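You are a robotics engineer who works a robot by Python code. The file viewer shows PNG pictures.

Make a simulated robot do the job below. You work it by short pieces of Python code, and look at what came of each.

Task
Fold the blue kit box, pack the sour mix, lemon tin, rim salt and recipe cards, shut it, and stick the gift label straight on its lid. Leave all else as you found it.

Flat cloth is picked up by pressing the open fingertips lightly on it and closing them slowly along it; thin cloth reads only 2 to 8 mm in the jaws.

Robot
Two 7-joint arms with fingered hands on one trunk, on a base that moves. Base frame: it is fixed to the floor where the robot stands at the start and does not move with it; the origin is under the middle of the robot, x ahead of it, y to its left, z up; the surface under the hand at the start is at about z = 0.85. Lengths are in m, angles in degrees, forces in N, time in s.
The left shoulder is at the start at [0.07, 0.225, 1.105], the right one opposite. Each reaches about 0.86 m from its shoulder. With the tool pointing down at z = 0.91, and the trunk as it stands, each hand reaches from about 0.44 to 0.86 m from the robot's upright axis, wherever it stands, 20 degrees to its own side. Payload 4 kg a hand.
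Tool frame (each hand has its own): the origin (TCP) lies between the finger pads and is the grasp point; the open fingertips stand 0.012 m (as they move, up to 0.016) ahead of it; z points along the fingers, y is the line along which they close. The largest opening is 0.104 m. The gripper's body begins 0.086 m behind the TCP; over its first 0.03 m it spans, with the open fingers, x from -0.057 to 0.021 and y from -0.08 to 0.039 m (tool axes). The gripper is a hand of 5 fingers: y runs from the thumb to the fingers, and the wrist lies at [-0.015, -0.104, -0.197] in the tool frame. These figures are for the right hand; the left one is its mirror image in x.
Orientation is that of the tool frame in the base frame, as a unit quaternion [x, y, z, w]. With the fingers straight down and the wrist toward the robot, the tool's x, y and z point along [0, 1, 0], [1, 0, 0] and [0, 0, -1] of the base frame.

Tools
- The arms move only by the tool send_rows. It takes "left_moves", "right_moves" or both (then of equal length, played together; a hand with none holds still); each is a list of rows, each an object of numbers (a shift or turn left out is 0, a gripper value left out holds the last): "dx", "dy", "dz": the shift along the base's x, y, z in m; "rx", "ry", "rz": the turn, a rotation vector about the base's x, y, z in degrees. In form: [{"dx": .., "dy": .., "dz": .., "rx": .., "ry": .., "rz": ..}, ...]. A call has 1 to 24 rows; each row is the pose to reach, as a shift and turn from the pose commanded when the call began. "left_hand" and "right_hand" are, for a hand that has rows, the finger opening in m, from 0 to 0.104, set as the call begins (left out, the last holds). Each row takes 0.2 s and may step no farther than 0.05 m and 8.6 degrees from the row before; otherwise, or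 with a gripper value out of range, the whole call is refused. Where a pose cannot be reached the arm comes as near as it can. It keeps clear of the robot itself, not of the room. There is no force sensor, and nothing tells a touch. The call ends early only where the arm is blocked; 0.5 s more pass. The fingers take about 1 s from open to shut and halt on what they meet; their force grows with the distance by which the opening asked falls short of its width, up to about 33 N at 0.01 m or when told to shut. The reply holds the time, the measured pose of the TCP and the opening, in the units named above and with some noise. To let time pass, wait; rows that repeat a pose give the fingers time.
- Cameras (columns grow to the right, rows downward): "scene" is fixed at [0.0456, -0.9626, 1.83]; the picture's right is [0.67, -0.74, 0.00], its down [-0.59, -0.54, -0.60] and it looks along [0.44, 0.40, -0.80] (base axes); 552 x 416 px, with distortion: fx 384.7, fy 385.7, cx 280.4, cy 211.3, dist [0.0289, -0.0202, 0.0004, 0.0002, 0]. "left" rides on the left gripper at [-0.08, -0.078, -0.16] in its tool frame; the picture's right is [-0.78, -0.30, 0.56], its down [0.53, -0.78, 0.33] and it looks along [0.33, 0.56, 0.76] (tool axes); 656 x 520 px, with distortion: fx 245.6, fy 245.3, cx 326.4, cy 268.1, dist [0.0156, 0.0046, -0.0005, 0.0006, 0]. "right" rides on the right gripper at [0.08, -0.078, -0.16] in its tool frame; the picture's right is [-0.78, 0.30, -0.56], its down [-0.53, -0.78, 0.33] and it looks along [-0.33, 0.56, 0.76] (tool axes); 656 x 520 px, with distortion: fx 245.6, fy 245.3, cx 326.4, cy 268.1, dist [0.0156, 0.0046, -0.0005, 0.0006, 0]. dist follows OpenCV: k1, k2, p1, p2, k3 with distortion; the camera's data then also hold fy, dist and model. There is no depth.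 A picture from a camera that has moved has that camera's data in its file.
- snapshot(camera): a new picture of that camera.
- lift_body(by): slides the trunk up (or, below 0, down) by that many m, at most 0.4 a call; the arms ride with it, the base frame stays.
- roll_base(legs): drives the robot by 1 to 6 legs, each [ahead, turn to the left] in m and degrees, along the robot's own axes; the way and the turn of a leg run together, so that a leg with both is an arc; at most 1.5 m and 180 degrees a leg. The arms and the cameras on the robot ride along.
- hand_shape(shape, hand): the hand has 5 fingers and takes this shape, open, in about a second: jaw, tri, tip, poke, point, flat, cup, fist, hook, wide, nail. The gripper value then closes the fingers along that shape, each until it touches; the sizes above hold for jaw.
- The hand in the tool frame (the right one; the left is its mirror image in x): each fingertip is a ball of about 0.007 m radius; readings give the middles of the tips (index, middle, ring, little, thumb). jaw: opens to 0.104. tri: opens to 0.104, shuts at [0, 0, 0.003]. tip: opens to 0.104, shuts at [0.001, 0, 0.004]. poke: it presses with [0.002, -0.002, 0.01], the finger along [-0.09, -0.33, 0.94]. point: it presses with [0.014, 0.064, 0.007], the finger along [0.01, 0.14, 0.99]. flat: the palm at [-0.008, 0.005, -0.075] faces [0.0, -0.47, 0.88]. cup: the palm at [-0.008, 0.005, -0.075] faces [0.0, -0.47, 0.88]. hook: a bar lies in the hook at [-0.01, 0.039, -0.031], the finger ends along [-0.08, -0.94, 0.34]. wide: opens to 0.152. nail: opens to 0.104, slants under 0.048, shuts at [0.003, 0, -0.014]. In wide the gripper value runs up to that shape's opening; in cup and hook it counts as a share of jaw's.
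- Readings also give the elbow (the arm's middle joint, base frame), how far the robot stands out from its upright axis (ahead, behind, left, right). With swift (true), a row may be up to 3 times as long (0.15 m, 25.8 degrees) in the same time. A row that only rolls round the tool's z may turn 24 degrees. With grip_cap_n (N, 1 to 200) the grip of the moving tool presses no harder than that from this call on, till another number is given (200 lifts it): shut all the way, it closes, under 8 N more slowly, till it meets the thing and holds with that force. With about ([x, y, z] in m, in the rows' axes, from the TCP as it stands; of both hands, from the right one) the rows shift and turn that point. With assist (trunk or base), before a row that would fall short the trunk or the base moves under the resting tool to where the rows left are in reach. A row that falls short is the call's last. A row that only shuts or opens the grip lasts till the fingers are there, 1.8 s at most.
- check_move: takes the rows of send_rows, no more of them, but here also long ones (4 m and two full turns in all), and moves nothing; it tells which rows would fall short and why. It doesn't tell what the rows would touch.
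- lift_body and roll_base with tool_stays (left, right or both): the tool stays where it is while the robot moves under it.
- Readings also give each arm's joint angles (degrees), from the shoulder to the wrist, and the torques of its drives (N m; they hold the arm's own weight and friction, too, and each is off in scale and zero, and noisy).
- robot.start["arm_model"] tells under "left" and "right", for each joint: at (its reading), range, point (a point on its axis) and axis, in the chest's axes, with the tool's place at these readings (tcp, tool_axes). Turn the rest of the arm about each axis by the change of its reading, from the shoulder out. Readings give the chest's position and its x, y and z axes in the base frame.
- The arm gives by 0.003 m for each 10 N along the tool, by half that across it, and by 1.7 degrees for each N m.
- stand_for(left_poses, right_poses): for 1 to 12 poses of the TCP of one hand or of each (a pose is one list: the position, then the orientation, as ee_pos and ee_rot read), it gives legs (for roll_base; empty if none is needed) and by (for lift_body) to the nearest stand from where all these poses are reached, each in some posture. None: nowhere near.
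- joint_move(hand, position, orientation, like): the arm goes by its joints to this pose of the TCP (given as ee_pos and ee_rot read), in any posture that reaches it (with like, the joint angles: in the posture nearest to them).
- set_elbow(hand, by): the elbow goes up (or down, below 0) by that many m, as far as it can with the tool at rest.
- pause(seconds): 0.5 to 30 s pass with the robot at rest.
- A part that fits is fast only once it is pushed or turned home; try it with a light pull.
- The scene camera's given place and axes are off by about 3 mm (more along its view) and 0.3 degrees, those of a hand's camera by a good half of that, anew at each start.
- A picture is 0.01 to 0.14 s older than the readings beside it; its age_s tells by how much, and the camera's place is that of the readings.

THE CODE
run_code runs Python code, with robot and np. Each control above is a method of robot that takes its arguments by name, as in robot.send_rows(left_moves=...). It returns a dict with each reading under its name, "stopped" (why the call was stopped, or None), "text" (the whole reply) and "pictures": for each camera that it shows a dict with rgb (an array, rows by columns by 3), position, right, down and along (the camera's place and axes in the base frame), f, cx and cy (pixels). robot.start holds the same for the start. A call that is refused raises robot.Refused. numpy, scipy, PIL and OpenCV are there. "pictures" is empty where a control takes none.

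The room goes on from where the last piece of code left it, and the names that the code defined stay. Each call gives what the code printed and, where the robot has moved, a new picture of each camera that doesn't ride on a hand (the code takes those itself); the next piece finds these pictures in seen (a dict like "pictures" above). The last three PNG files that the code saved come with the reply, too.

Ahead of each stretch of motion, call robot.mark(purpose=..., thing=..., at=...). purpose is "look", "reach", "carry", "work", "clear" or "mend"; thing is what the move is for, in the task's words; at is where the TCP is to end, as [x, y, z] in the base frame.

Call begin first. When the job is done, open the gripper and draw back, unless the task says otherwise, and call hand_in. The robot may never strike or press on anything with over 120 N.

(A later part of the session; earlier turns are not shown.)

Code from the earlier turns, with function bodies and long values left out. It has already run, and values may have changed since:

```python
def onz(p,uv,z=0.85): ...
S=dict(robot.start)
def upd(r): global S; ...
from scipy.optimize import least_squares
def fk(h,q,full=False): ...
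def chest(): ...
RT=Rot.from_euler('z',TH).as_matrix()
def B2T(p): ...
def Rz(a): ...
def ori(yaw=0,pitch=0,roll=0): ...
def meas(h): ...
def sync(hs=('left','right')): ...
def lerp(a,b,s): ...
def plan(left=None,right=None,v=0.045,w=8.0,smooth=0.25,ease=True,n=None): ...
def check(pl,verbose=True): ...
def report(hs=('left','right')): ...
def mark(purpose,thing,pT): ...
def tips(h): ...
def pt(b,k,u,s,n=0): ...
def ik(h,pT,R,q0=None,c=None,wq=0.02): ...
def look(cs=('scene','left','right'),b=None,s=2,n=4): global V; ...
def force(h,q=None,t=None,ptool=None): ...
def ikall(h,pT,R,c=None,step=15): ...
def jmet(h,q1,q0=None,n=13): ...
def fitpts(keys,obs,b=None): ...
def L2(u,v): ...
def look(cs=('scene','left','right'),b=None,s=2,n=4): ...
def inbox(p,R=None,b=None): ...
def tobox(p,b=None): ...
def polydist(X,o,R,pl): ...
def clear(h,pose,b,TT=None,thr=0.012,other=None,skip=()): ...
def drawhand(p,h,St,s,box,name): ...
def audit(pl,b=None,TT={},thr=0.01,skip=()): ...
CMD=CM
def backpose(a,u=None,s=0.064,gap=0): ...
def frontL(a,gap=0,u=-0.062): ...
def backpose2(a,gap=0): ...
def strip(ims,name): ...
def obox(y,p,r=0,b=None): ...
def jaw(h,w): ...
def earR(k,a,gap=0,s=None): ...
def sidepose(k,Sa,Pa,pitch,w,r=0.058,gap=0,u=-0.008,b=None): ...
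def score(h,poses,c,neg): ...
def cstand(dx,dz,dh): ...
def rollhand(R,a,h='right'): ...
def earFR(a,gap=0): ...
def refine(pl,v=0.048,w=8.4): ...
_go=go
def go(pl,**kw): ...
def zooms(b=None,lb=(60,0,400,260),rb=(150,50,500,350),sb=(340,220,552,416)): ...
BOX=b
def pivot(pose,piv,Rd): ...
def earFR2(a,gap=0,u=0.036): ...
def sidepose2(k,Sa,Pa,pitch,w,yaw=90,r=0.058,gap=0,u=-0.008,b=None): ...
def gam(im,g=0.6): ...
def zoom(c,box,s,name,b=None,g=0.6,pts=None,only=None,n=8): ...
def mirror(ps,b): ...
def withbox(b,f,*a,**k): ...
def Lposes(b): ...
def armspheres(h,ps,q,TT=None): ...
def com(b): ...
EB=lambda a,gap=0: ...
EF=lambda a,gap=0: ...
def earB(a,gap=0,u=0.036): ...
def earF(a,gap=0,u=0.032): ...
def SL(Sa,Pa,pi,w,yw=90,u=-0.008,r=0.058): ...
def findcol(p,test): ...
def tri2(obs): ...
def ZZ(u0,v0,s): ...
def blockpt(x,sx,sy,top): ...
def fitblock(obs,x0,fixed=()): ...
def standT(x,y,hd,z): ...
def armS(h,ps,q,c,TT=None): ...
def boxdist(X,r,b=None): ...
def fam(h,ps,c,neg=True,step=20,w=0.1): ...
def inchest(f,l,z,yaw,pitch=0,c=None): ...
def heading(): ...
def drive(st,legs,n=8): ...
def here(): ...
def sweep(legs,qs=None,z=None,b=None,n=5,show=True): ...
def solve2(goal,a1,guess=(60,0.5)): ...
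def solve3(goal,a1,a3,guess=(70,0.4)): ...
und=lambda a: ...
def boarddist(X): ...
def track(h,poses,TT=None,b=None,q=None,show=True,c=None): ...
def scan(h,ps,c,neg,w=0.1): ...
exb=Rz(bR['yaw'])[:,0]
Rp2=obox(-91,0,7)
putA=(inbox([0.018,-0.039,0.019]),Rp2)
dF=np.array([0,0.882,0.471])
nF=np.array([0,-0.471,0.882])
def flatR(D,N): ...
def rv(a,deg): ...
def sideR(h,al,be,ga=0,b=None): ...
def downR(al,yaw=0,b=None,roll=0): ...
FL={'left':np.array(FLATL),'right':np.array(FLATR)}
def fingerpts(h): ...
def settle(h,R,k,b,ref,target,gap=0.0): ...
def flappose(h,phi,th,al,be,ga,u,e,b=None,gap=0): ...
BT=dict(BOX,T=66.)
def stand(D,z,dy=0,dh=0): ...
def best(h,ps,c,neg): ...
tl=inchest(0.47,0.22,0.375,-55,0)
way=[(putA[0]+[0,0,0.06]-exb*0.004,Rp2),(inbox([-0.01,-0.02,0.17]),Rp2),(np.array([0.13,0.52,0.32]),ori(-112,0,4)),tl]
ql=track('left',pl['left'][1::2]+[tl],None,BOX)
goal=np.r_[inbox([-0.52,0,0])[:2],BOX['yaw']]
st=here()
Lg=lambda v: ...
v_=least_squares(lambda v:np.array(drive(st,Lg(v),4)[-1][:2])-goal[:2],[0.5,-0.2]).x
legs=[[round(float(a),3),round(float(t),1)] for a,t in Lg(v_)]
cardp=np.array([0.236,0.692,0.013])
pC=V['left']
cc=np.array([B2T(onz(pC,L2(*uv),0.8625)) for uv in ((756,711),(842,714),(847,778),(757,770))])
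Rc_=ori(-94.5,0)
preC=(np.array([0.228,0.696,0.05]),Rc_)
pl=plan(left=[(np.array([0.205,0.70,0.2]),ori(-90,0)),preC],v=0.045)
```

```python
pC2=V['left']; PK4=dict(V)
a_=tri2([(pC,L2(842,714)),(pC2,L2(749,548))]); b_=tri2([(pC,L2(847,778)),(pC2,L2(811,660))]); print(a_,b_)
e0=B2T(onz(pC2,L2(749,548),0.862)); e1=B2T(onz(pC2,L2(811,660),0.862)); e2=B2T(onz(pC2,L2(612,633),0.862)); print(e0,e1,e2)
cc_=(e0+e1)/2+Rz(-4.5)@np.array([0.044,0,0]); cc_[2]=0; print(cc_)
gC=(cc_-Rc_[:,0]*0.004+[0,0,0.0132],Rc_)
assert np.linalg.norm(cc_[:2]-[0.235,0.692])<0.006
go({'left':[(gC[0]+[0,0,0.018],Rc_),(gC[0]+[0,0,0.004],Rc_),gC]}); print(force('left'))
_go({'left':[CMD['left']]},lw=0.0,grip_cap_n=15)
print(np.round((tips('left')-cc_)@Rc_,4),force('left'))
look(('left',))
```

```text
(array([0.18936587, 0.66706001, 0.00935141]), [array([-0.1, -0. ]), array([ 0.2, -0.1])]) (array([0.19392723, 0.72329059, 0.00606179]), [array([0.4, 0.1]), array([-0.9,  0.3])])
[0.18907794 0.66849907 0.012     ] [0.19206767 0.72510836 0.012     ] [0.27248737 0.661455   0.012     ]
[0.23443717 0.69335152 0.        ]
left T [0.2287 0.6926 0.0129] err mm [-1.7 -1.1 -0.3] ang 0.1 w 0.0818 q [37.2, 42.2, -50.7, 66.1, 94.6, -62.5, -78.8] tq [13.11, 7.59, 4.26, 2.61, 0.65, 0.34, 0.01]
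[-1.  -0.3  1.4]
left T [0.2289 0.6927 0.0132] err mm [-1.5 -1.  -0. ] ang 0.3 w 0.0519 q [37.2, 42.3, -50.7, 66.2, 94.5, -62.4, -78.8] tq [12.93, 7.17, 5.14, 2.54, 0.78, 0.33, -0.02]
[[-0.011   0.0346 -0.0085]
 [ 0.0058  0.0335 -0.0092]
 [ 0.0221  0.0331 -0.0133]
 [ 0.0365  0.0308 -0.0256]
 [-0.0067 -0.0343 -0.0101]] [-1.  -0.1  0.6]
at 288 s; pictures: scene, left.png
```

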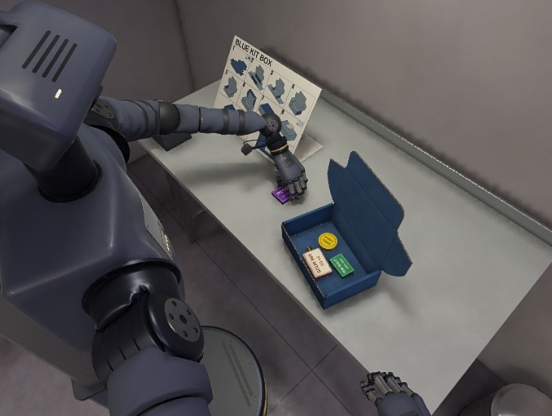

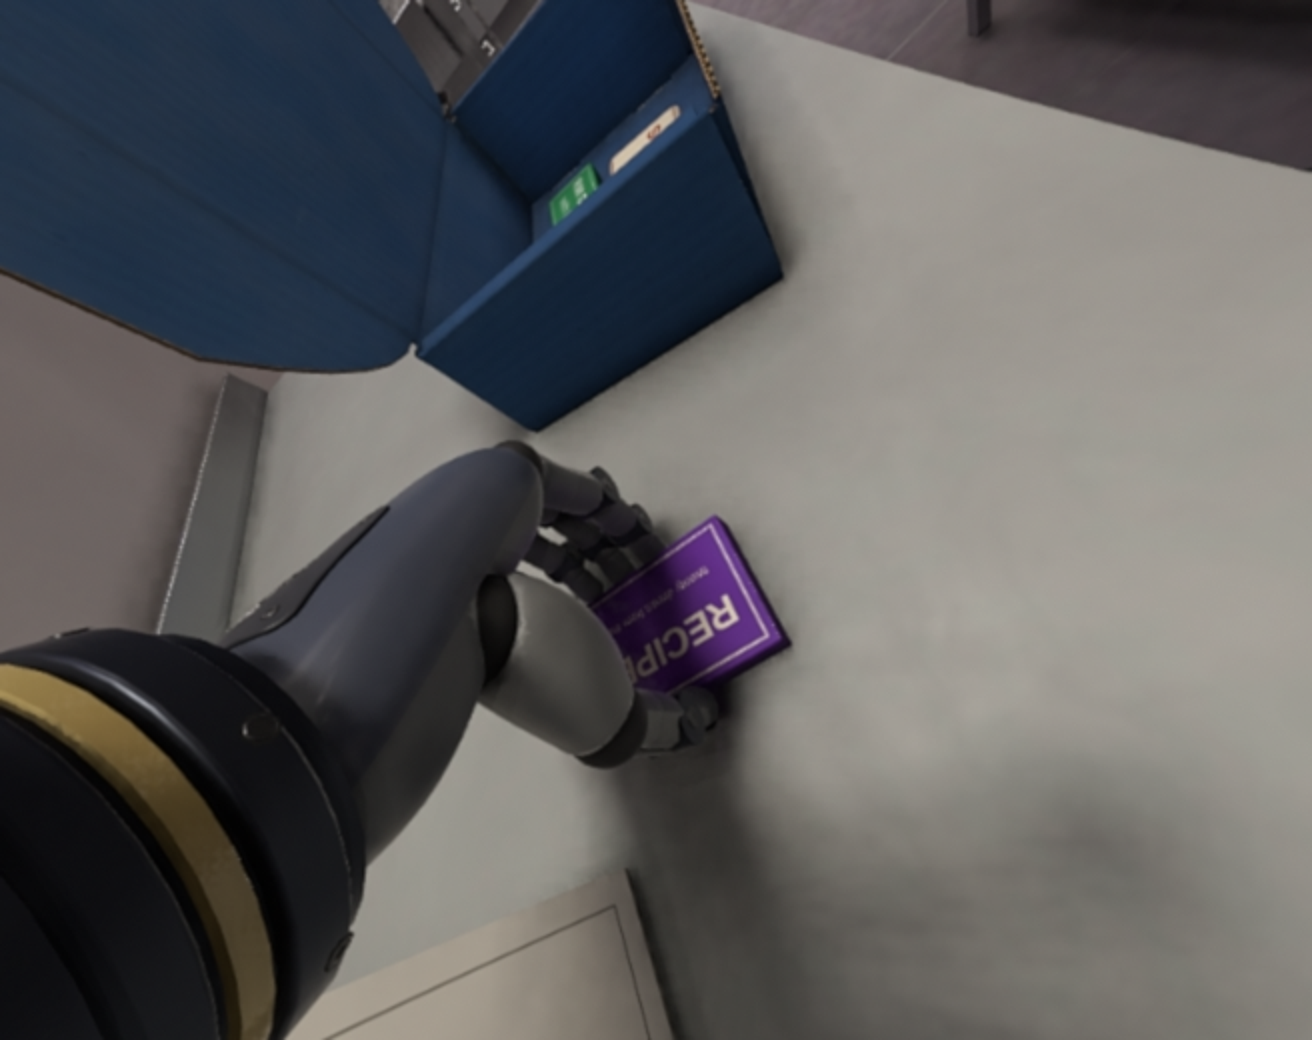

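```python
Rp3=obox(-90,0,0); putC=(inbox([-0.008,-0.024,0.0305]),Rp3)
mark('carry','recipe cards',putC[0])
go({'left':[(gC[0]+[0,0,0.006],Rc_),(gC[0]+[-0.001,0,0.018],Rc_),(gC[0]+[-0.004,-0.002,0.034],Rc_)]})
print(S['left_fingertips'])
look(('left',))
way=[(np.array([0.18,0.655,0.13]),ori(-98,0)),(inbox([-0.02,0.08,0.145]),Rp3),(inbox([-0.01,-0.02,0.115]),Rp3),(putC[0]+[0,0,0.016],Rp3)]
pl=plan(left=way,v=0.035); audit(pl,BOX,{},0.025); track('left',pl['left'][1::2]+[putC],None,BOX); print(check(pl,False)['text'])
```

```text
left T [0.2246 0.6921 0.0488] err mm [-1.8  0.4  1.6] ang 0.3 w 0.0514 q [39.0, 46.3, -52.0, 73.6, 95.1, -63.2, -73.0] tq [13.77, 7.02, 5.39, 2.12, 0.83, 0.21, -0.01]
[[-0.0056, 0.0335, 0.0046], [0.0112, 0.0324, 0.0039], [0.0284, 0.0336, 0.0008], [0.0419, 0.0297, -0.0125], [0.0002, -0.0345, 0.0034]]
left 0 [0.203 0.672 0.089] [ 40  50 -52  84  94 -65 -65] e 0.0 0.0 elbow [-0.01  0.96  0.33] board 0.113(-36) wall 0.388 arm-box LL 0.163
left 1 [0.175 0.626 0.129] [ 43  48 -53  94  91 -67 -56] e 0.0 0.0 elbow [-0.    0.95  0.34] board 0.172(-36) wall 0.409 arm-box LL 0.150
left 2 [0.158 0.561 0.139] [ 47  41 -57  94  86 -68 -50] e 0.0 0.0 elbow [0.02 0.91 0.33] board 0.209(-7) wall 0.420 arm-box T 0.120
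left 3 [0.143 0.494 0.137] [ 49  31 -60  91  82 -68 -46] e 0.0 0.0 elbow [0.03 0.86 0.32] board 0.244(-9) wall 0.431 arm-box T 0.070
left 4 [0.131 0.431 0.113] [ 50  21 -63  84  77 -66 -44] e 0.0 0.0 elbow [0.04 0.81 0.3 ] board 0.265(-11) wall 0.442 arm-box T 0.043
left 5 [0.129 0.412 0.059] [ 47  17 -65  75  76 -61 -49] e 0.0 0.0 elbow [0.03 0.78 0.28] board 0.261(-11) wall 0.444 arm-box T 0.037
left 6 [0.129 0.411 0.03 ] [ 45  15 -66  70  76 -58 -53] e 0.0 0.0 elbow [0.02 0.77 0.28] board 0.256(-11) wall 0.444 arm-box L 0.035
every row is in reach
left fingertips at the last pose, as now bent (base frame): [[0.511, -0.734, 0.893], [0.527, -0.74, 0.893], [0.543, -0.746, 0.896], [0.557, -0.748, 0.909], [0.542, -0.673, 0.894]]
at 289 s; pictures: scene, left.png
```

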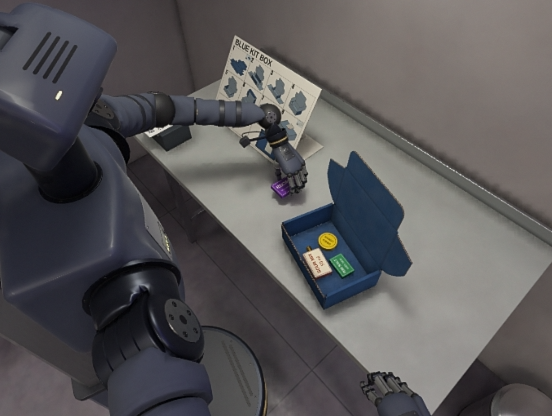

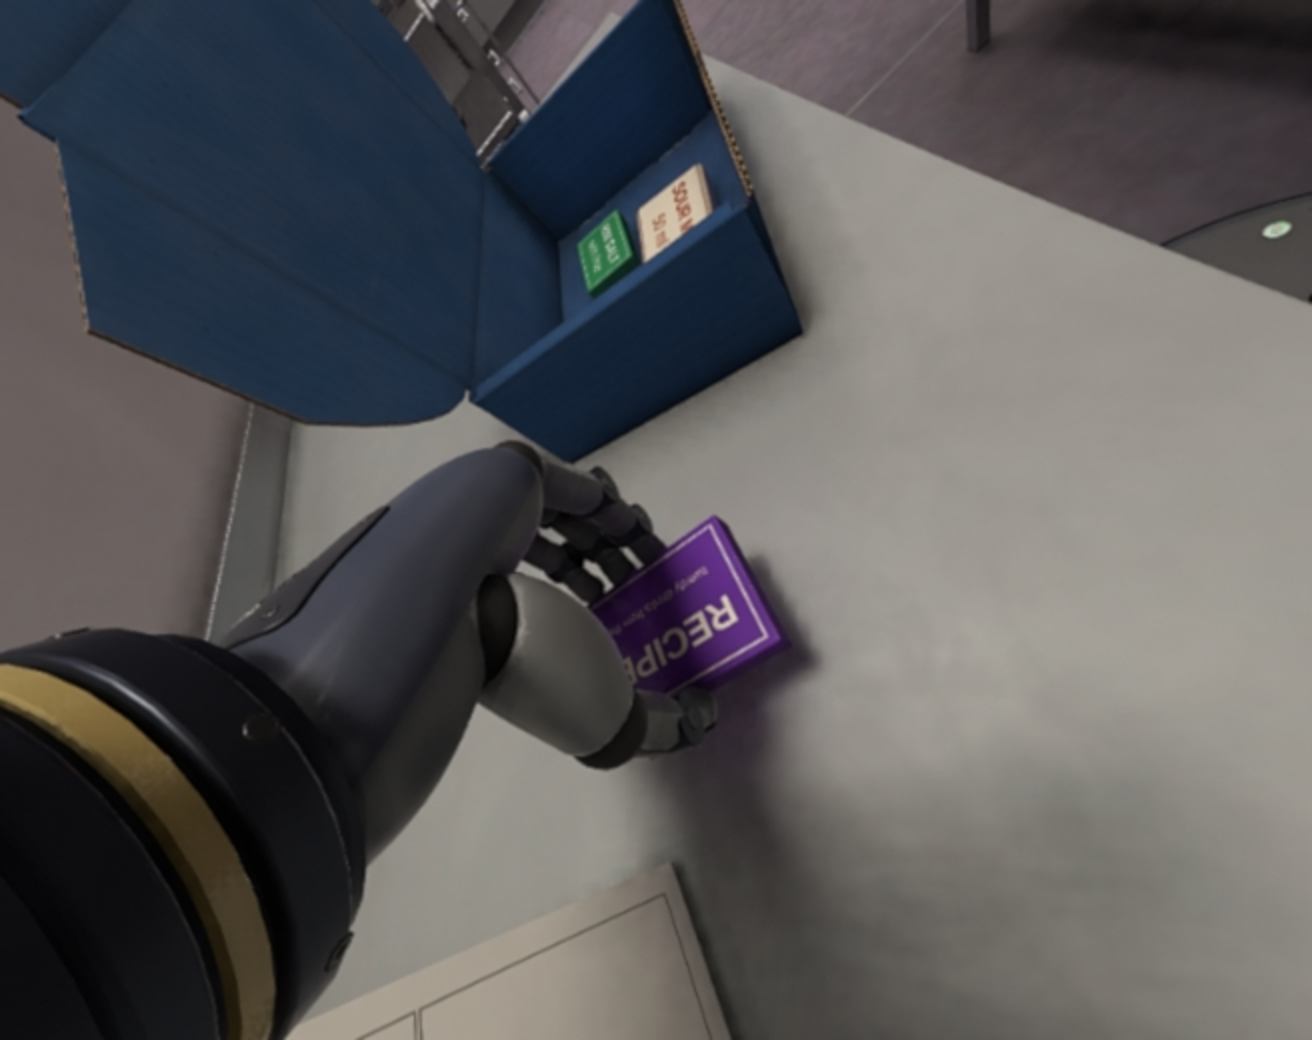

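```python
way=[(np.array([0.18,0.655,0.13]),ori(-98,0)),(inbox([-0.02,0.08,0.145]),Rp3),(inbox([-0.01,-0.02,0.115]),Rp3),(putC[0]+[0,0,0.016],Rp3),putC]
go(plan(left=way,v=0.035)); print(force('left'),S['left_width'])
look(('left','scene'),b=BOX)
```

```text
left T [0.1273 0.4106 0.0337] err mm [-1.8 -0.6  3.2] ang 0.3 w 0.0507 q [44.7, 15.0, -64.7, 70.8, 74.7, -58.9, -53.0] tq [12.83, -0.13, 2.68, 2.69, 0.33, 0.55, -0.01]
[-0.6  2.3  7. ] 0.0507
at 293 s; pictures: scene, left.png, scene.png
```

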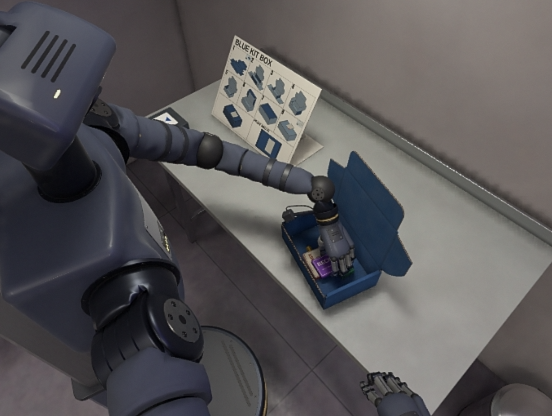

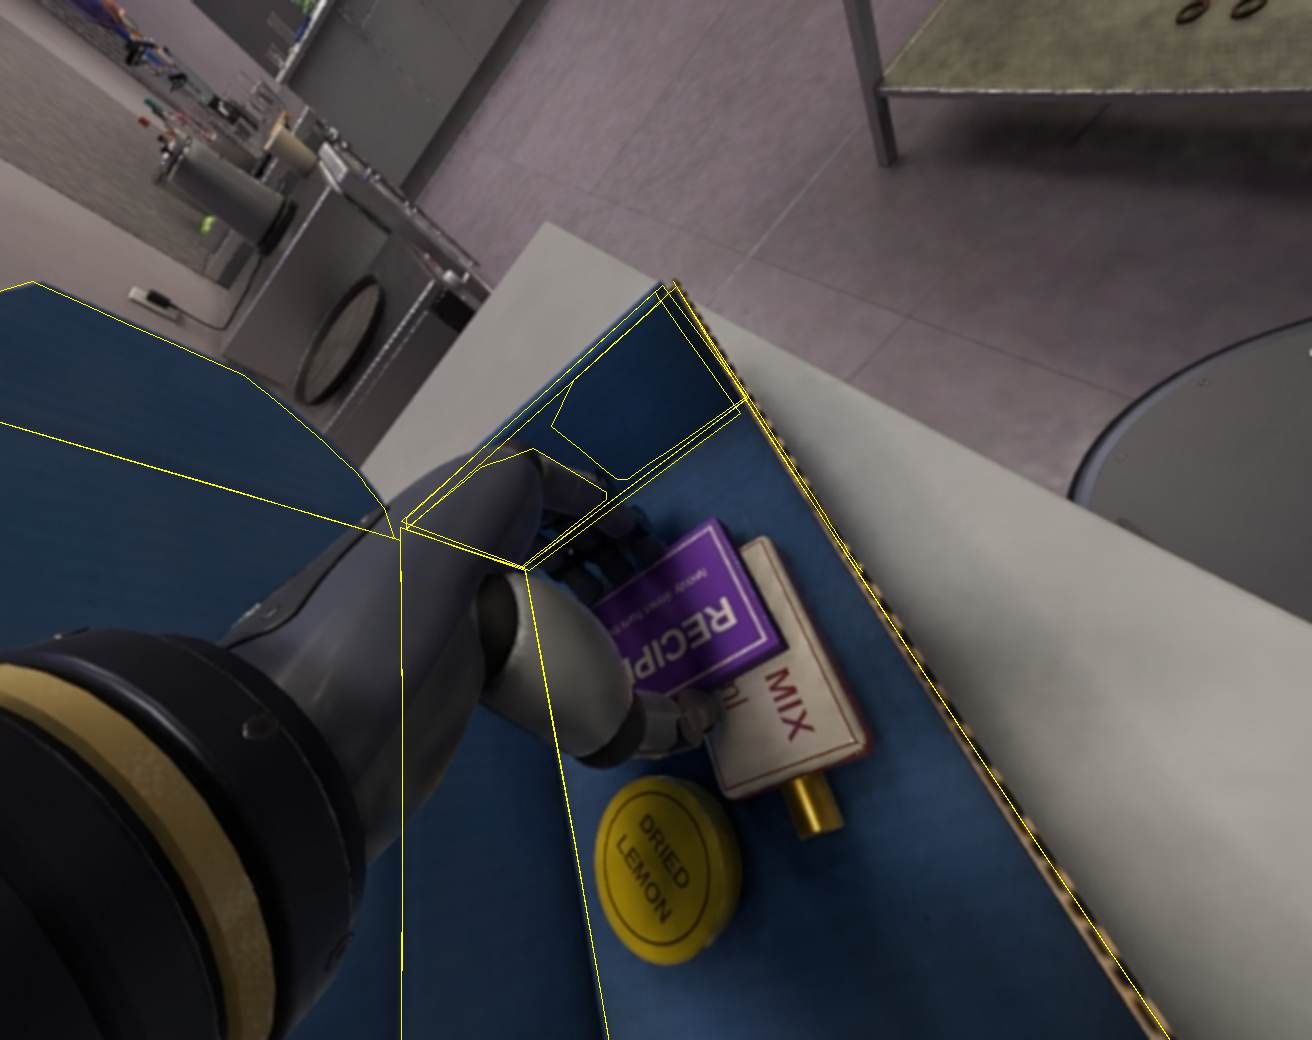

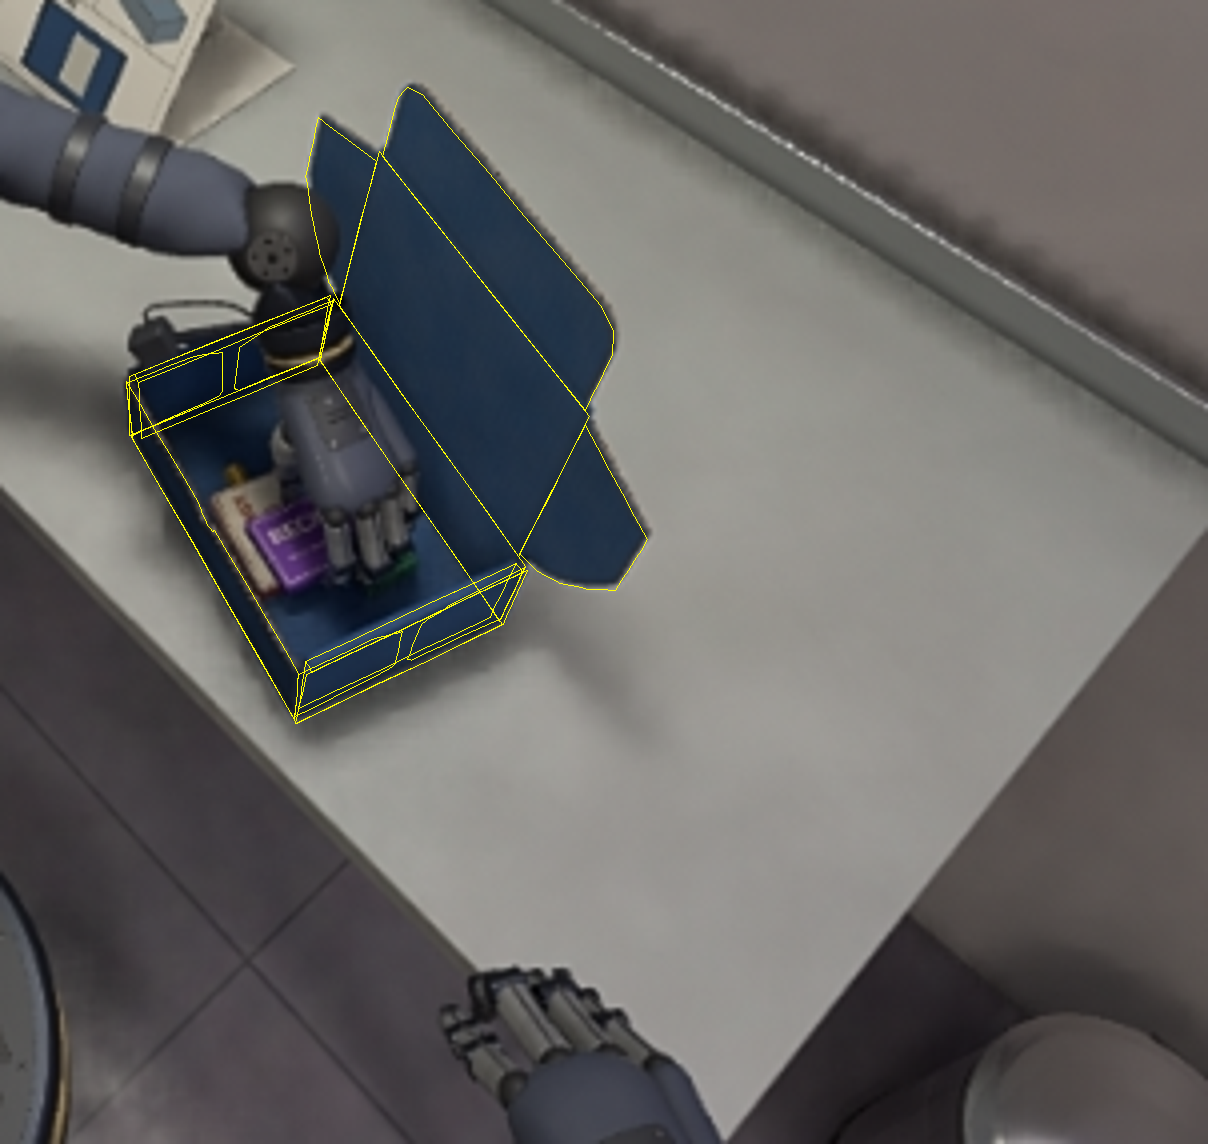

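```python
mark('clear','recipe cards',putC[0]+[0,0,0.15])
_go({'left':[(putC[0]+[0,0,0.004],Rp3)]},lw=0.075,grip_cap_n=200)
def tuckpose(T,L,al,e=0.024,psi=-15,uy=0.015,b=None,gap=0,h='left'):
    bb=dict(b or BOX); bb.update(T=T,L=L); R=downR(al,0,bb); R=rv(R@nF,-psi)@R; D=downR(al,0,bb)@dF
    tgt=pt(bb,'T',uy,0.072)+D*e if T+L<90-al else pt(bb,'T',uy,0.072-e,-0.0085)
    return settle(h,R,'T',bb,FL[h][1],tgt,gap),bb
tk=[(0,-2,22),(8,6,20),(18,6,15),(32,4,9),(47,3,4),(62,2,0),(78,1,-5),(93,0,-8),(108,0,-10)]
TP=[tuckpose(*k) for k in tk]
for (ps,bb),k in zip(TP,tk): print(k,np.round(tobox(ps[0]+ps[1]@FL['left'][1]),3),np.round(Rz(-BOX['yaw'])@ps[1]@dF,2),clear('left',ps,bb,FL['left'],0.03))
preTk=(TP[0][0][0]+exb*0.012+[0,0,0.018],TP[0][0][1])
up=[(putC[0]+[0,0,0.07],Rp3),(inbox([-0.04,0.0,0.19]),obox(-75,0)),(preTk[0]-exb*0.09+[0,0,0.0],lerp((preTk[0],obox(-75,0)),preTk,0.85)[1])]
pl=plan(left=up,v=0.045); audit(pl,BOX,{},0.03)
print(tobox(preTk[0]))
track('left',pl['left'][::2]+[preTk]+[t[0] for t in TP],FL['left'],BOX); print(check(pl,False)['text'])
```

```text
left T [0.1277 0.4109 0.0344] err mm [-1.5 -0.3 -0.1] ang 0.4 w 0.0596 q [44.8, 15.2, -64.6, 71.2, 74.7, -59.1, -52.7] tq [15.32, -0.36, 4.12, 3.79, 0.68, 0.52, 0.0]
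(0, -2, 22) [0.123 0.015 0.312] [ 0.9  -0.26 -0.36] {'T': ('link', -1)}
(8, 6, 20) [0.081 0.015 0.311] [ 0.91 -0.26 -0.33] {'T': ('link', -1)}
(18, 6, 15) [0.069 0.015 0.309] [ 0.93 -0.26 -0.25] {'T': ('link', -1)}
(32, 4, 9) [0.061 0.015 0.305] [ 0.95 -0.26 -0.15] {'T': ('link', -1)}
(47, 3, 4) [0.05  0.015 0.296] [ 0.96 -0.26 -0.07] {'T': ('link', -1)}
(62, 2, 0) [0.042 0.015 0.283] [ 0.97 -0.26  0.  ] {'T': ('link', -1)}
(78, 1, -5) [0.038 0.015 0.267] [ 0.96 -0.26  0.08] {'T': ('link', -1)}
(93, 0, -8) [0.038 0.015 0.252] [ 0.96 -0.26  0.13] {'T': ('link', -1)}
(108, 0, -10) [0.039 0.015 0.235] [ 0.95 -0.26  0.17] {'T': ('idx', 0)}
left 0 {'PR': ('link', 26), 'IR': ('link', 26)}
[0.03225521 0.02598323 0.30023059]
left 0 [0.129 0.411 0.056] [ 46  16 -64  74  75 -61 -50] e 0.0 0.0 elbow [0.02 0.78 0.28] board 0.261(-11) wall 0.444 arm-box T 0.037
left 1 [0.119 0.425 0.139] [ 49  22 -61  91  71 -66 -31] e 0.0 0.0 elbow [0.04 0.81 0.3 ] board 0.282(-12) wall 0.466 arm-box T 0.068
left 2 [0.106 0.444 0.197] [ 48  27 -57 107  61 -71  -7] e 0.0 0.0 elbow [0.03 0.84 0.31] board 0.306(-1) wall 0.492 arm-box T 0.131
left 3 [0.101 0.455 0.234] [ 46  28 -53 116  51 -76  13] e 0.0 0.0 elbow [0.03 0.85 0.3 ] board 0.309(-1) wall 0.481 arm-box T 0.178
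left 4 [0.098 0.464 0.267] [ 46  27 -50 124  42 -85  30] e 0.0 0.0 elbow [0.03 0.84 0.3 ] board 0.308(-1) wall 0.473 arm-box T 0.220
left 5 [0.096 0.472 0.295] [ 47  25 -49 129  35 -95  44] e 0.0 0.0 elbow [0.03 0.83 0.3 ] board 0.304(-1) wall 0.471 arm-box T 0.252
left 6 [0.182 0.448 0.3  ] [ 52  20 -48 113  30 -92  46] e 0.0 0.0 elbow [0.05 0.8  0.31] board 0.298(-1) wall 0.379 arm-box T 0.196
left 7 [0.17  0.451 0.282] [ 49  21 -49 115  28 -91  48] e 0.0 0.0 elbow [0.04 0.81 0.3 ] board 0.300(-1) wall 0.391 arm-box T 0.195
left 8 [0.131 0.463 0.278] [ 45  23 -51 124  24 -94  51] e 0.0 0.0 elbow [0.03 0.82 0.29] board 0.305(-1) wall 0.431 arm-box T 0.229
left 9 [0.122 0.465 0.267] [ 42  25 -54 128  16 -91  53] e 0.0 0.0 elbow [0.01 0.83 0.28] board 0.310(-1) wall 0.443 arm-box T 0.240
left 10 [0.119 0.466 0.253] [ 38  27 -58 130   6 -85  54] e 0.0 0.0 elbow [-0.    0.85  0.27] board 0.319(-1) wall 0.451 arm-box T 0.248
left 11 [0.113 0.468 0.236] [ 34  29 -61 131  -4 -80  57] e 0.0 0.0 elbow [-0.02  0.86  0.26] board 0.329(-1) wall 0.462 arm-box F 0.247
left 12 [0.11  0.469 0.217] [ 30  30 -64 130 -13 -75  59] e 0.0 0.0 elbow [-0.04  0.87  0.25] board 0.339(-1) wall 0.469 arm-box F 0.234
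left 13 [0.112 0.468 0.194] [ 26  31 -67 127 -24 -69  63] e 0.0 0.0 elbow [-0.05  0.88  0.24] board 0.341(-44) wall 0.474 arm-box F 0.213
left 14 [0.116 0.467 0.174] [ 24  32 -68 123 -31 -64  67] e 0.0 0.0 elbow [-0.06  0.89  0.24] board 0.336(-44) wall 0.473 arm-box F 0.189
left 15 [0.119 0.466 0.156] [ 22  31 -69 119 -37 -61  71] e 0.0 0.0 elbow [-0.07  0.89  0.23] board 0.330(-45) wall 0.472 arm-box F 0.168
every row is in reach
left fingertips at the last pose, as now bent (base frame): [[0.528, -0.675, 1.152], [0.54, -0.663, 1.15], [0.551, -0.651, 1.153], [0.563, -0.639, 1.165], [0.47, -0.61, 1.143]]
at 294 s; pictures: scene
```

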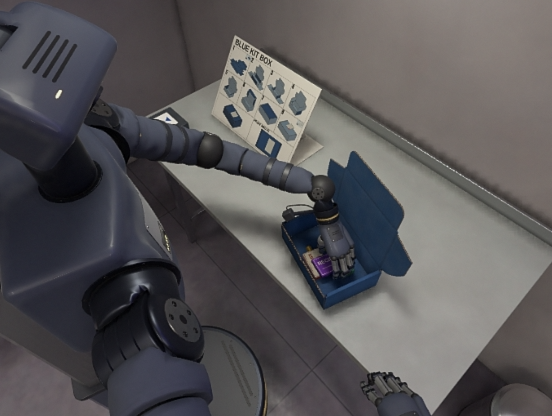

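```python
mark('reach','blue kit box',preTk[0])
go(pl)
upd(robot.hand_shape(shape='flat',hand='left')); upd(robot.hand_shape(shape='flat',hand='right'))
print(S['left_fingertips'],S['right_fingertips'])
look(b=BOX)
```

```text
left T [0.094  0.4733 0.2997] err mm [-1.3  0.2 -0.5] ang 0.5 w 0.0763 q [51.6, 27.3, -53.0, 129.9, 36.0, -94.5, 51.2] tq [13.34, 1.14, 4.91, 1.41, -0.42, 0.55, 0.02]
[[-0.0123, 0.0966, -0.025], [0.0103, 0.1057, -0.019], [0.033, 0.0973, -0.0245], [0.0546, 0.0763, -0.0356], [-0.0394, 0.0558, -0.0465]] [[0.0108, 0.092, -0.019], [-0.0116, 0.1024, -0.0163], [-0.032, 0.0957, -0.0219], [-0.0537, 0.0741, -0.0354], [0.0528, 0.0499, -0.0458]]
at 298 s; pictures: scene, scene.png, left.png, right.png
```

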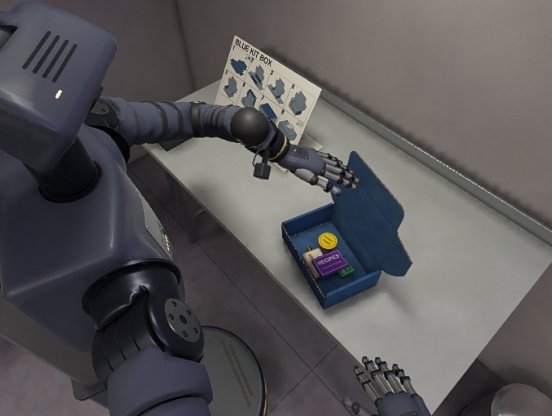

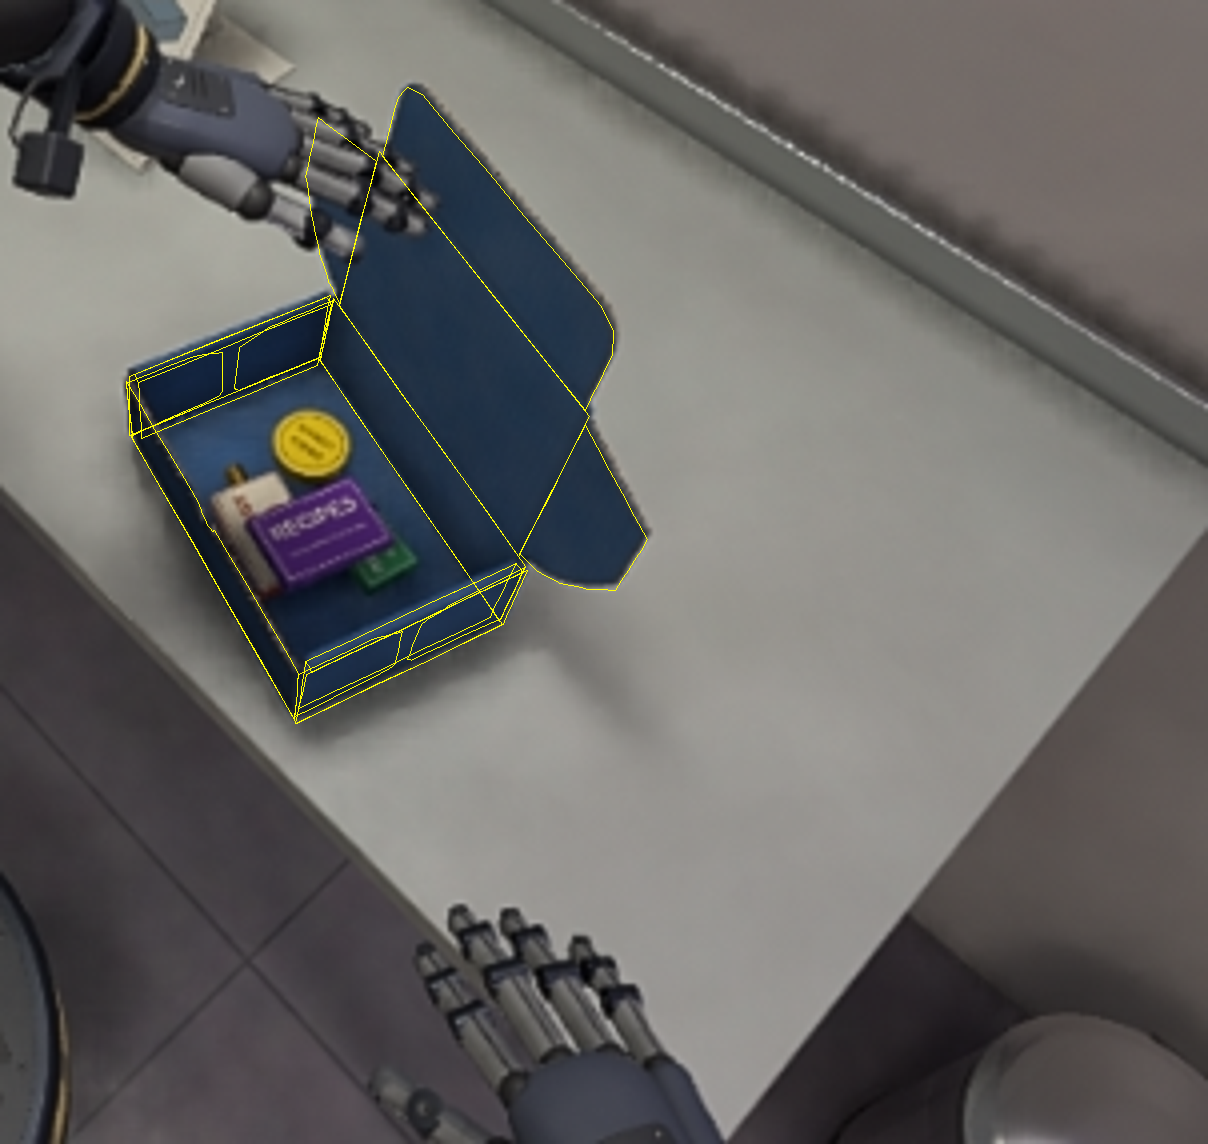

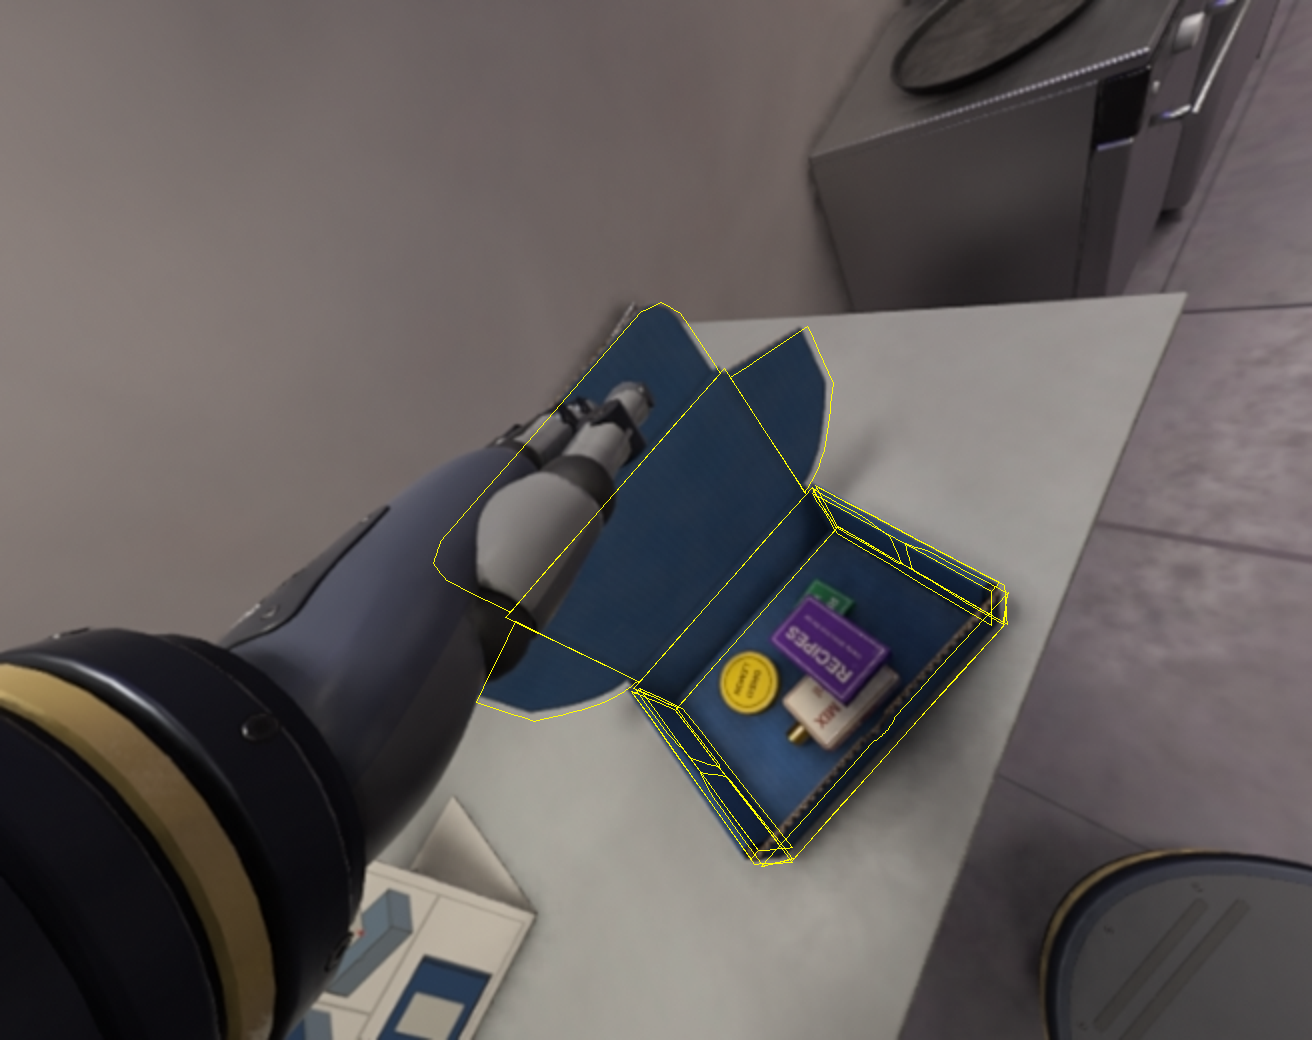

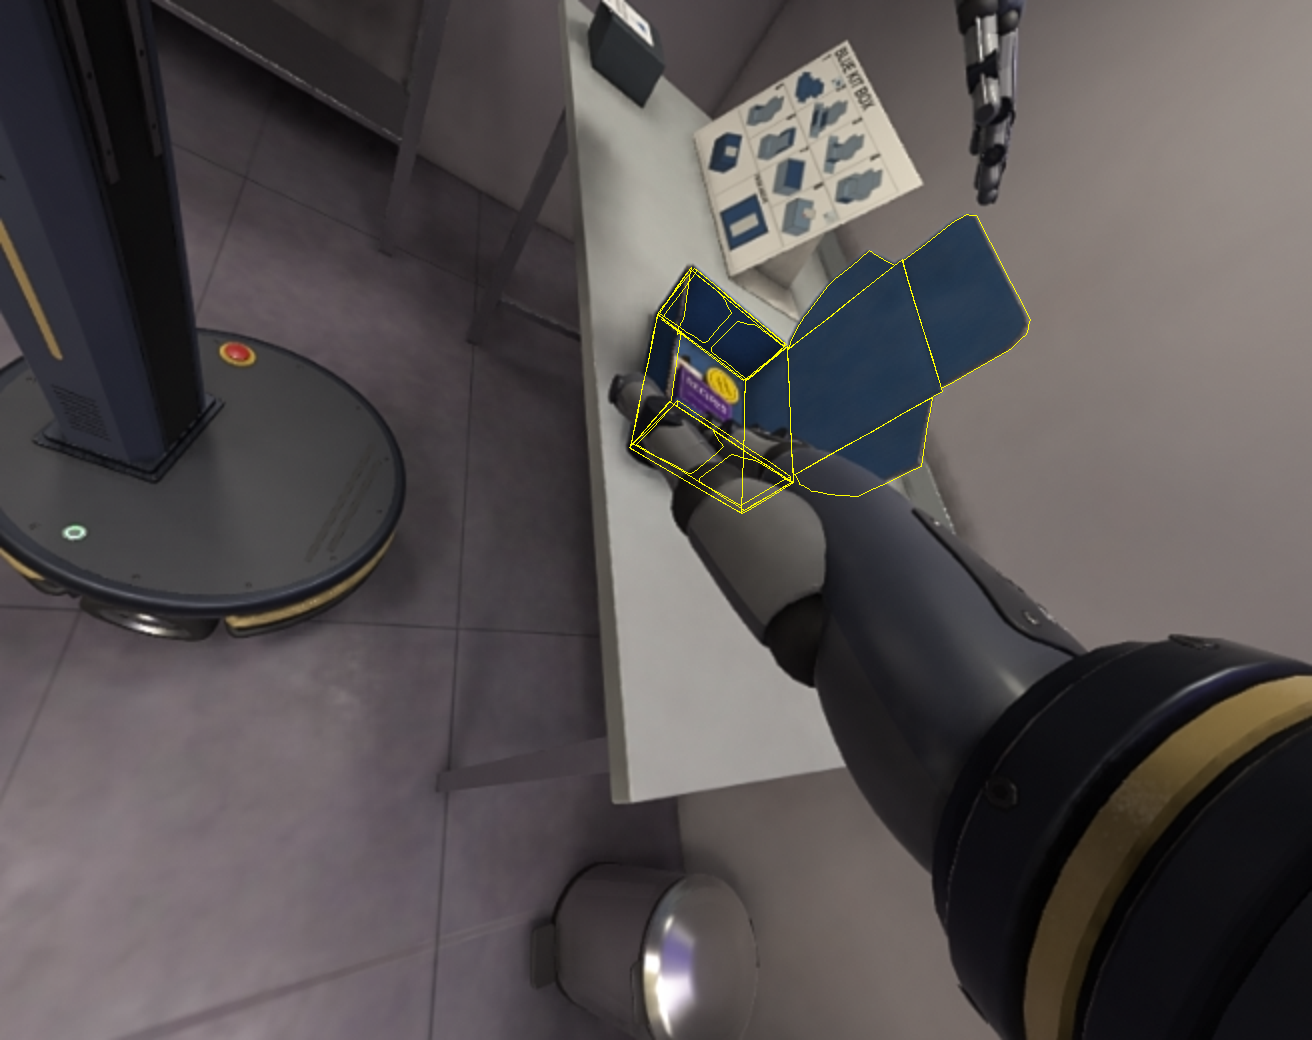

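```python
obsL=[('left','LR',0.129,0.069,L2(803,326)),('left','L',-0.1145,0.16,L2(720,371)),('left','L',-0.1145,0.0,L2(803,491)),('left','L',0.1145,0.0,L2(635,681)),('left','LL',0.07,0.069,L2(530,713)),('left','SR',-0.0825,0,L2(1003,622)),('left','SL',-0.0825,0,L2(790,858))]
bL=fitpts(['x','y','yaw','L'],obsL)
zoom('right',(380,95,530,260),7,'z1.png',BOX,0.7)
zoom('left',(220,140,430,380),5,'z2.png',bL,0.7)
keys=[(0,-2,25,35,0,0.118,0.028),(8,4,24,35,0,0.118,0.028),(20,7,20,35,0,0.118,0.028),(35,7,16,35,0,0.118,0.028),(50,6,14,35,0,0.118,0.028),(65,5,13,35,0,0.12,0.03),(80,5,13,35,2,0.124,0.034),(91,5,15,35,4,0.128,0.038),(100,6,18,35,5,0.13,0.04)]
FP={h:[flappose(h,*k,b=BT) for k in keys] for h in ('left','right')}
eyb=Rz(BOX['yaw'])[:,1]
preF={h:(FP[h][0][0][0]+exb*0.012+eyb*(0.022 if h=='left' else -0.022),FP[h][0][0][1]) for h in FP}
waitR=(preF['right'][0]-eyb*0.015,preF['right'][1])
for q,m,el in ikall('right',*waitR,None,20):
    if q[5]<0 and -90<q[2]<0 and q[0]<120: print(np.round(q),round(m),np.round(el,2),np.round(jmet('right',q),3))
print(S['right_joint angles'])
```

```text
{'x': 0.1473, 'y': 0.4316, 'yaw': -16.5, 'L': -2.6} [-0.1 -0.1 -0.1 -2.1  0.1  0.9  0.9 -0.9  0.7  1.7 -0.6  0.4 -1.   0.1]
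[ 53.  66. -74.  99. 116. -24.  55.] 45 [-0.29  0.02  0.41] [0.125 0.    0.159]
[ 27.  57. -38.  99.  96. -39.  63.] 45 [-0.31  0.05  0.34] [0.14  0.    0.159]
[ 17.  44. -16.  99.  84. -55.  63.] 45 [-0.31  0.09  0.27] [0.157 0.    0.159]
[ 14.  29.  -1.  99.  73. -70.  60.] 45 [-0.29  0.15  0.22] [0.18  0.    0.159]
[27.7, 97.6, -54.3, 102.2, -40.5, 59.0, 83.0]
at 298 s; pictures: z1.png, z2.png
```

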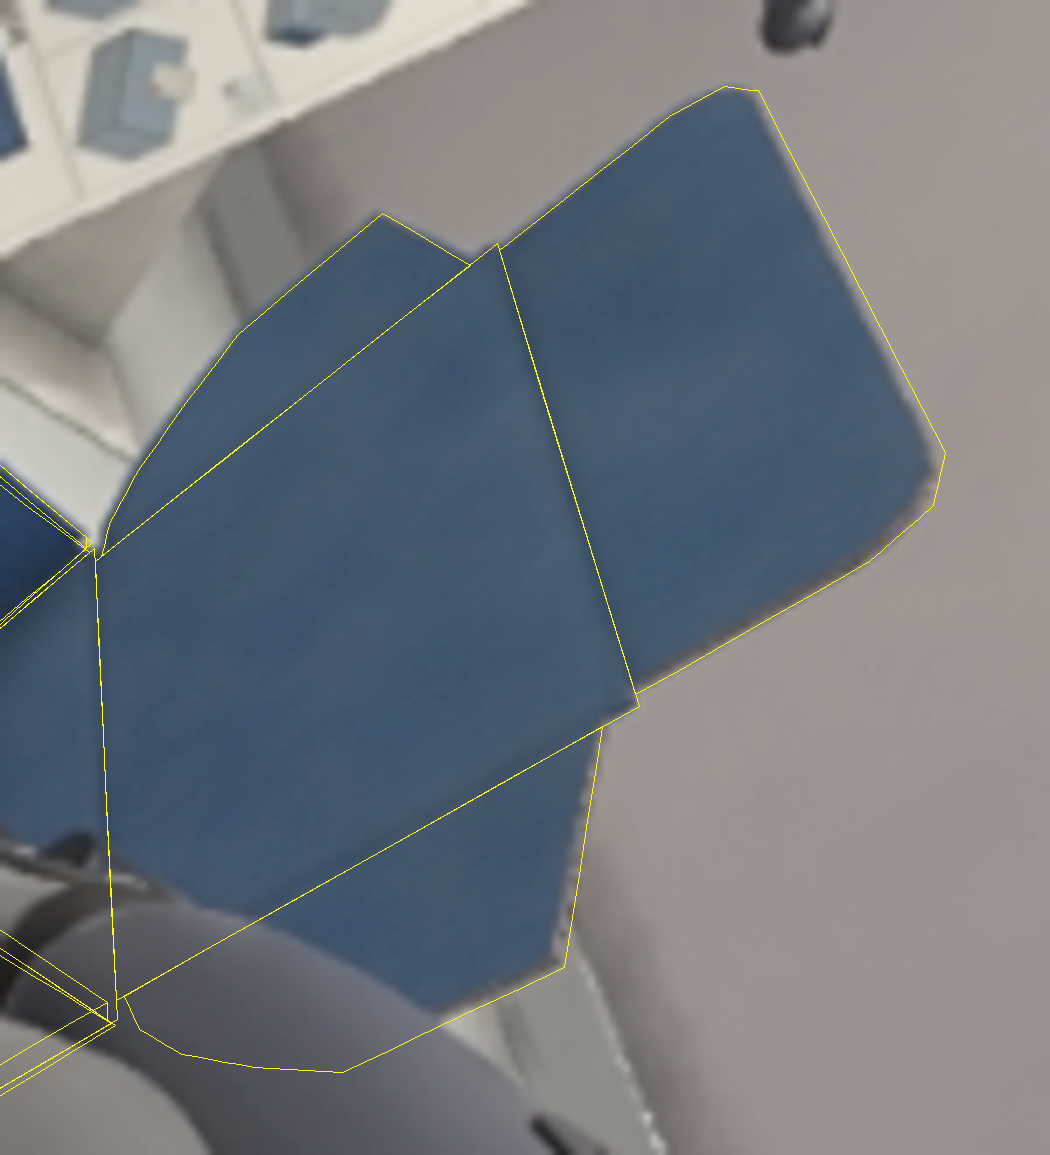

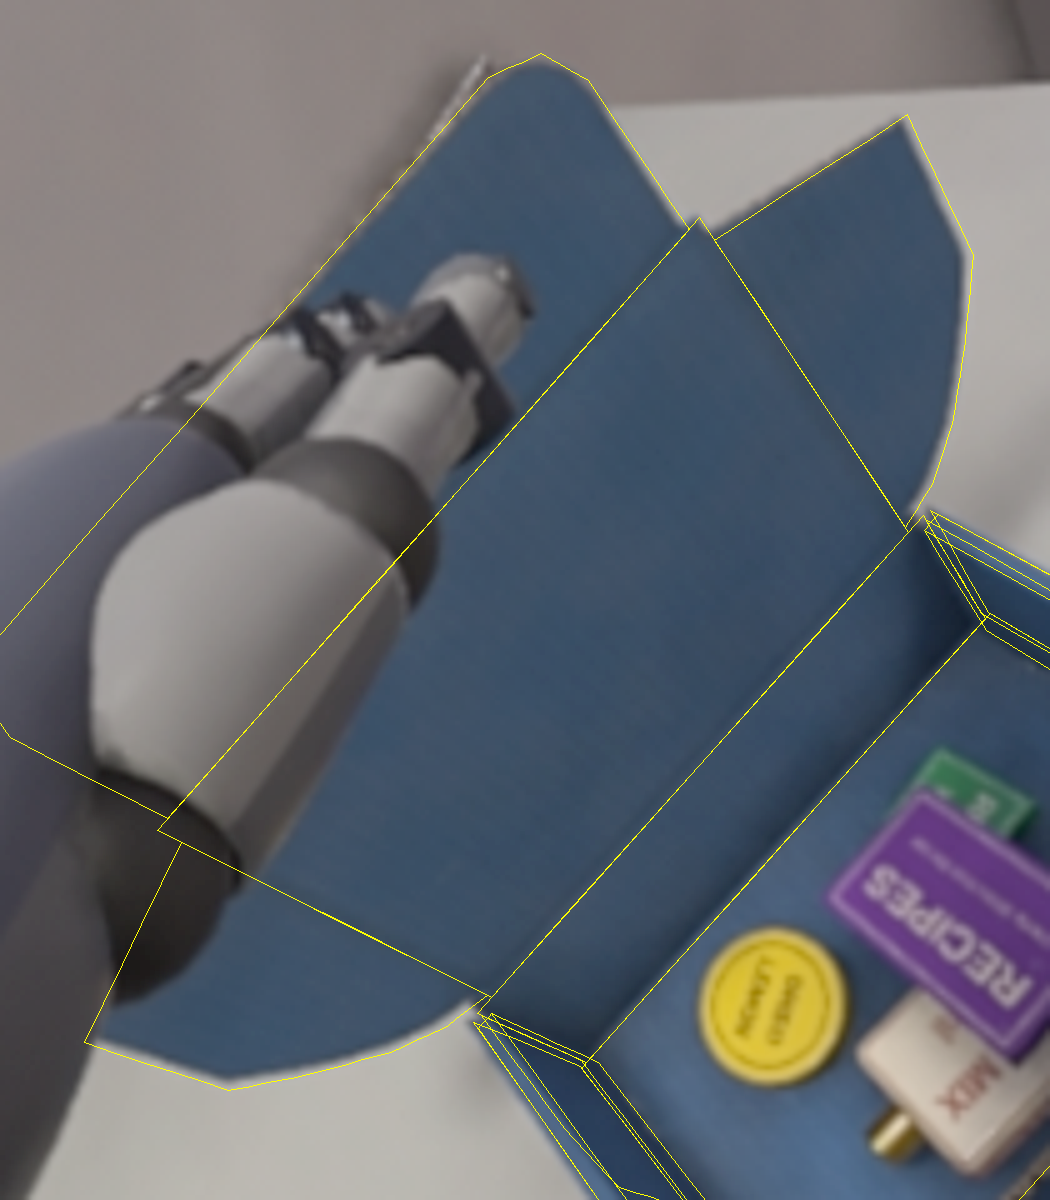

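```python
BB={'left':dict(BOX,x=0.1470,y=0.4315,yaw=-16.4,L=-2.6),'right':dict(BOX,x=0.143,y=0.4325,yaw=-16.3,L=-2.2)}
def jclear(h,q1,b,TT=None,n=15):
    q0=np.array(S[h+'_joint angles']); c=chest()
    for s in np.linspace(0,1,n):
        q=q0+(np.array(q1)-q0)*s; p,R=fk(h,q); ps=(B2T(c[0]+c[1]@p),RT.T@c[1]@R); X,r=armS(h,ps,q,c,TT)
        oh='left' if h=='right' else 'right'; X2,r2=armS(oh,meas(oh),np.array(S[oh+'_joint angles']),c)
        print('%.2f'%s,np.round(tobox(ps[0]),2),'box %s %.3f'%boxdist(X,r,b),'minz %.2f'%(X[:,2]-r).min(),'other %.2f'%(np.linalg.norm(X[:,None]-X2[None],axis=-1)-r[:,None]-r2[None]).min())
qW=ik('right',*waitR,[22,52,-28,99,90,-46,63])[0]; print(np.round(qW))
jclear('right',qW,BOX,FL['right'])
```

```text
[ 22.  52. -27.  99.  91. -45.  64.]
0.00 [-0.15 -0.42  0.2 ] box LR 0.237 minz 0.22 other 0.26
0.07 [-0.1  -0.38  0.22] box LR 0.187 minz 0.25 other 0.26
0.14 [-0.06 -0.35  0.24] box LR 0.160 minz 0.28 other 0.24
0.21 [-0.02 -0.33  0.26] box LR 0.155 minz 0.30 other 0.23
0.29 [ 0.02 -0.32  0.27] box LR 0.170 minz 0.31 other 0.24
0.36 [ 0.05 -0.32  0.29] box LR 0.187 minz 0.30 other 0.26
0.43 [ 0.07 -0.32  0.29] box LR 0.195 minz 0.30 other 0.26
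0.50 [ 0.09 -0.32  0.29] box LR 0.198 minz 0.29 other 0.26
0.57 [ 0.1  -0.32  0.28] box LR 0.192 minz 0.29 other 0.26
0.64 [ 0.11 -0.31  0.27] box LR 0.181 minz 0.27 other 0.26
0.71 [ 0.11 -0.3   0.25] box LR 0.165 minz 0.24 other 0.26
0.79 [ 0.1  -0.28  0.24] box LR 0.143 minz 0.20 other 0.26
0.86 [ 0.09 -0.25  0.23] box LR 0.117 minz 0.18 other 0.26
0.93 [ 0.07 -0.22  0.22] box LR 0.085 minz 0.16 other 0.24
1.00 [ 0.04 -0.18  0.23] box LR 0.039 minz 0.15 other 0.21
at 298 s; pictures: none, as the robot has not moved
```

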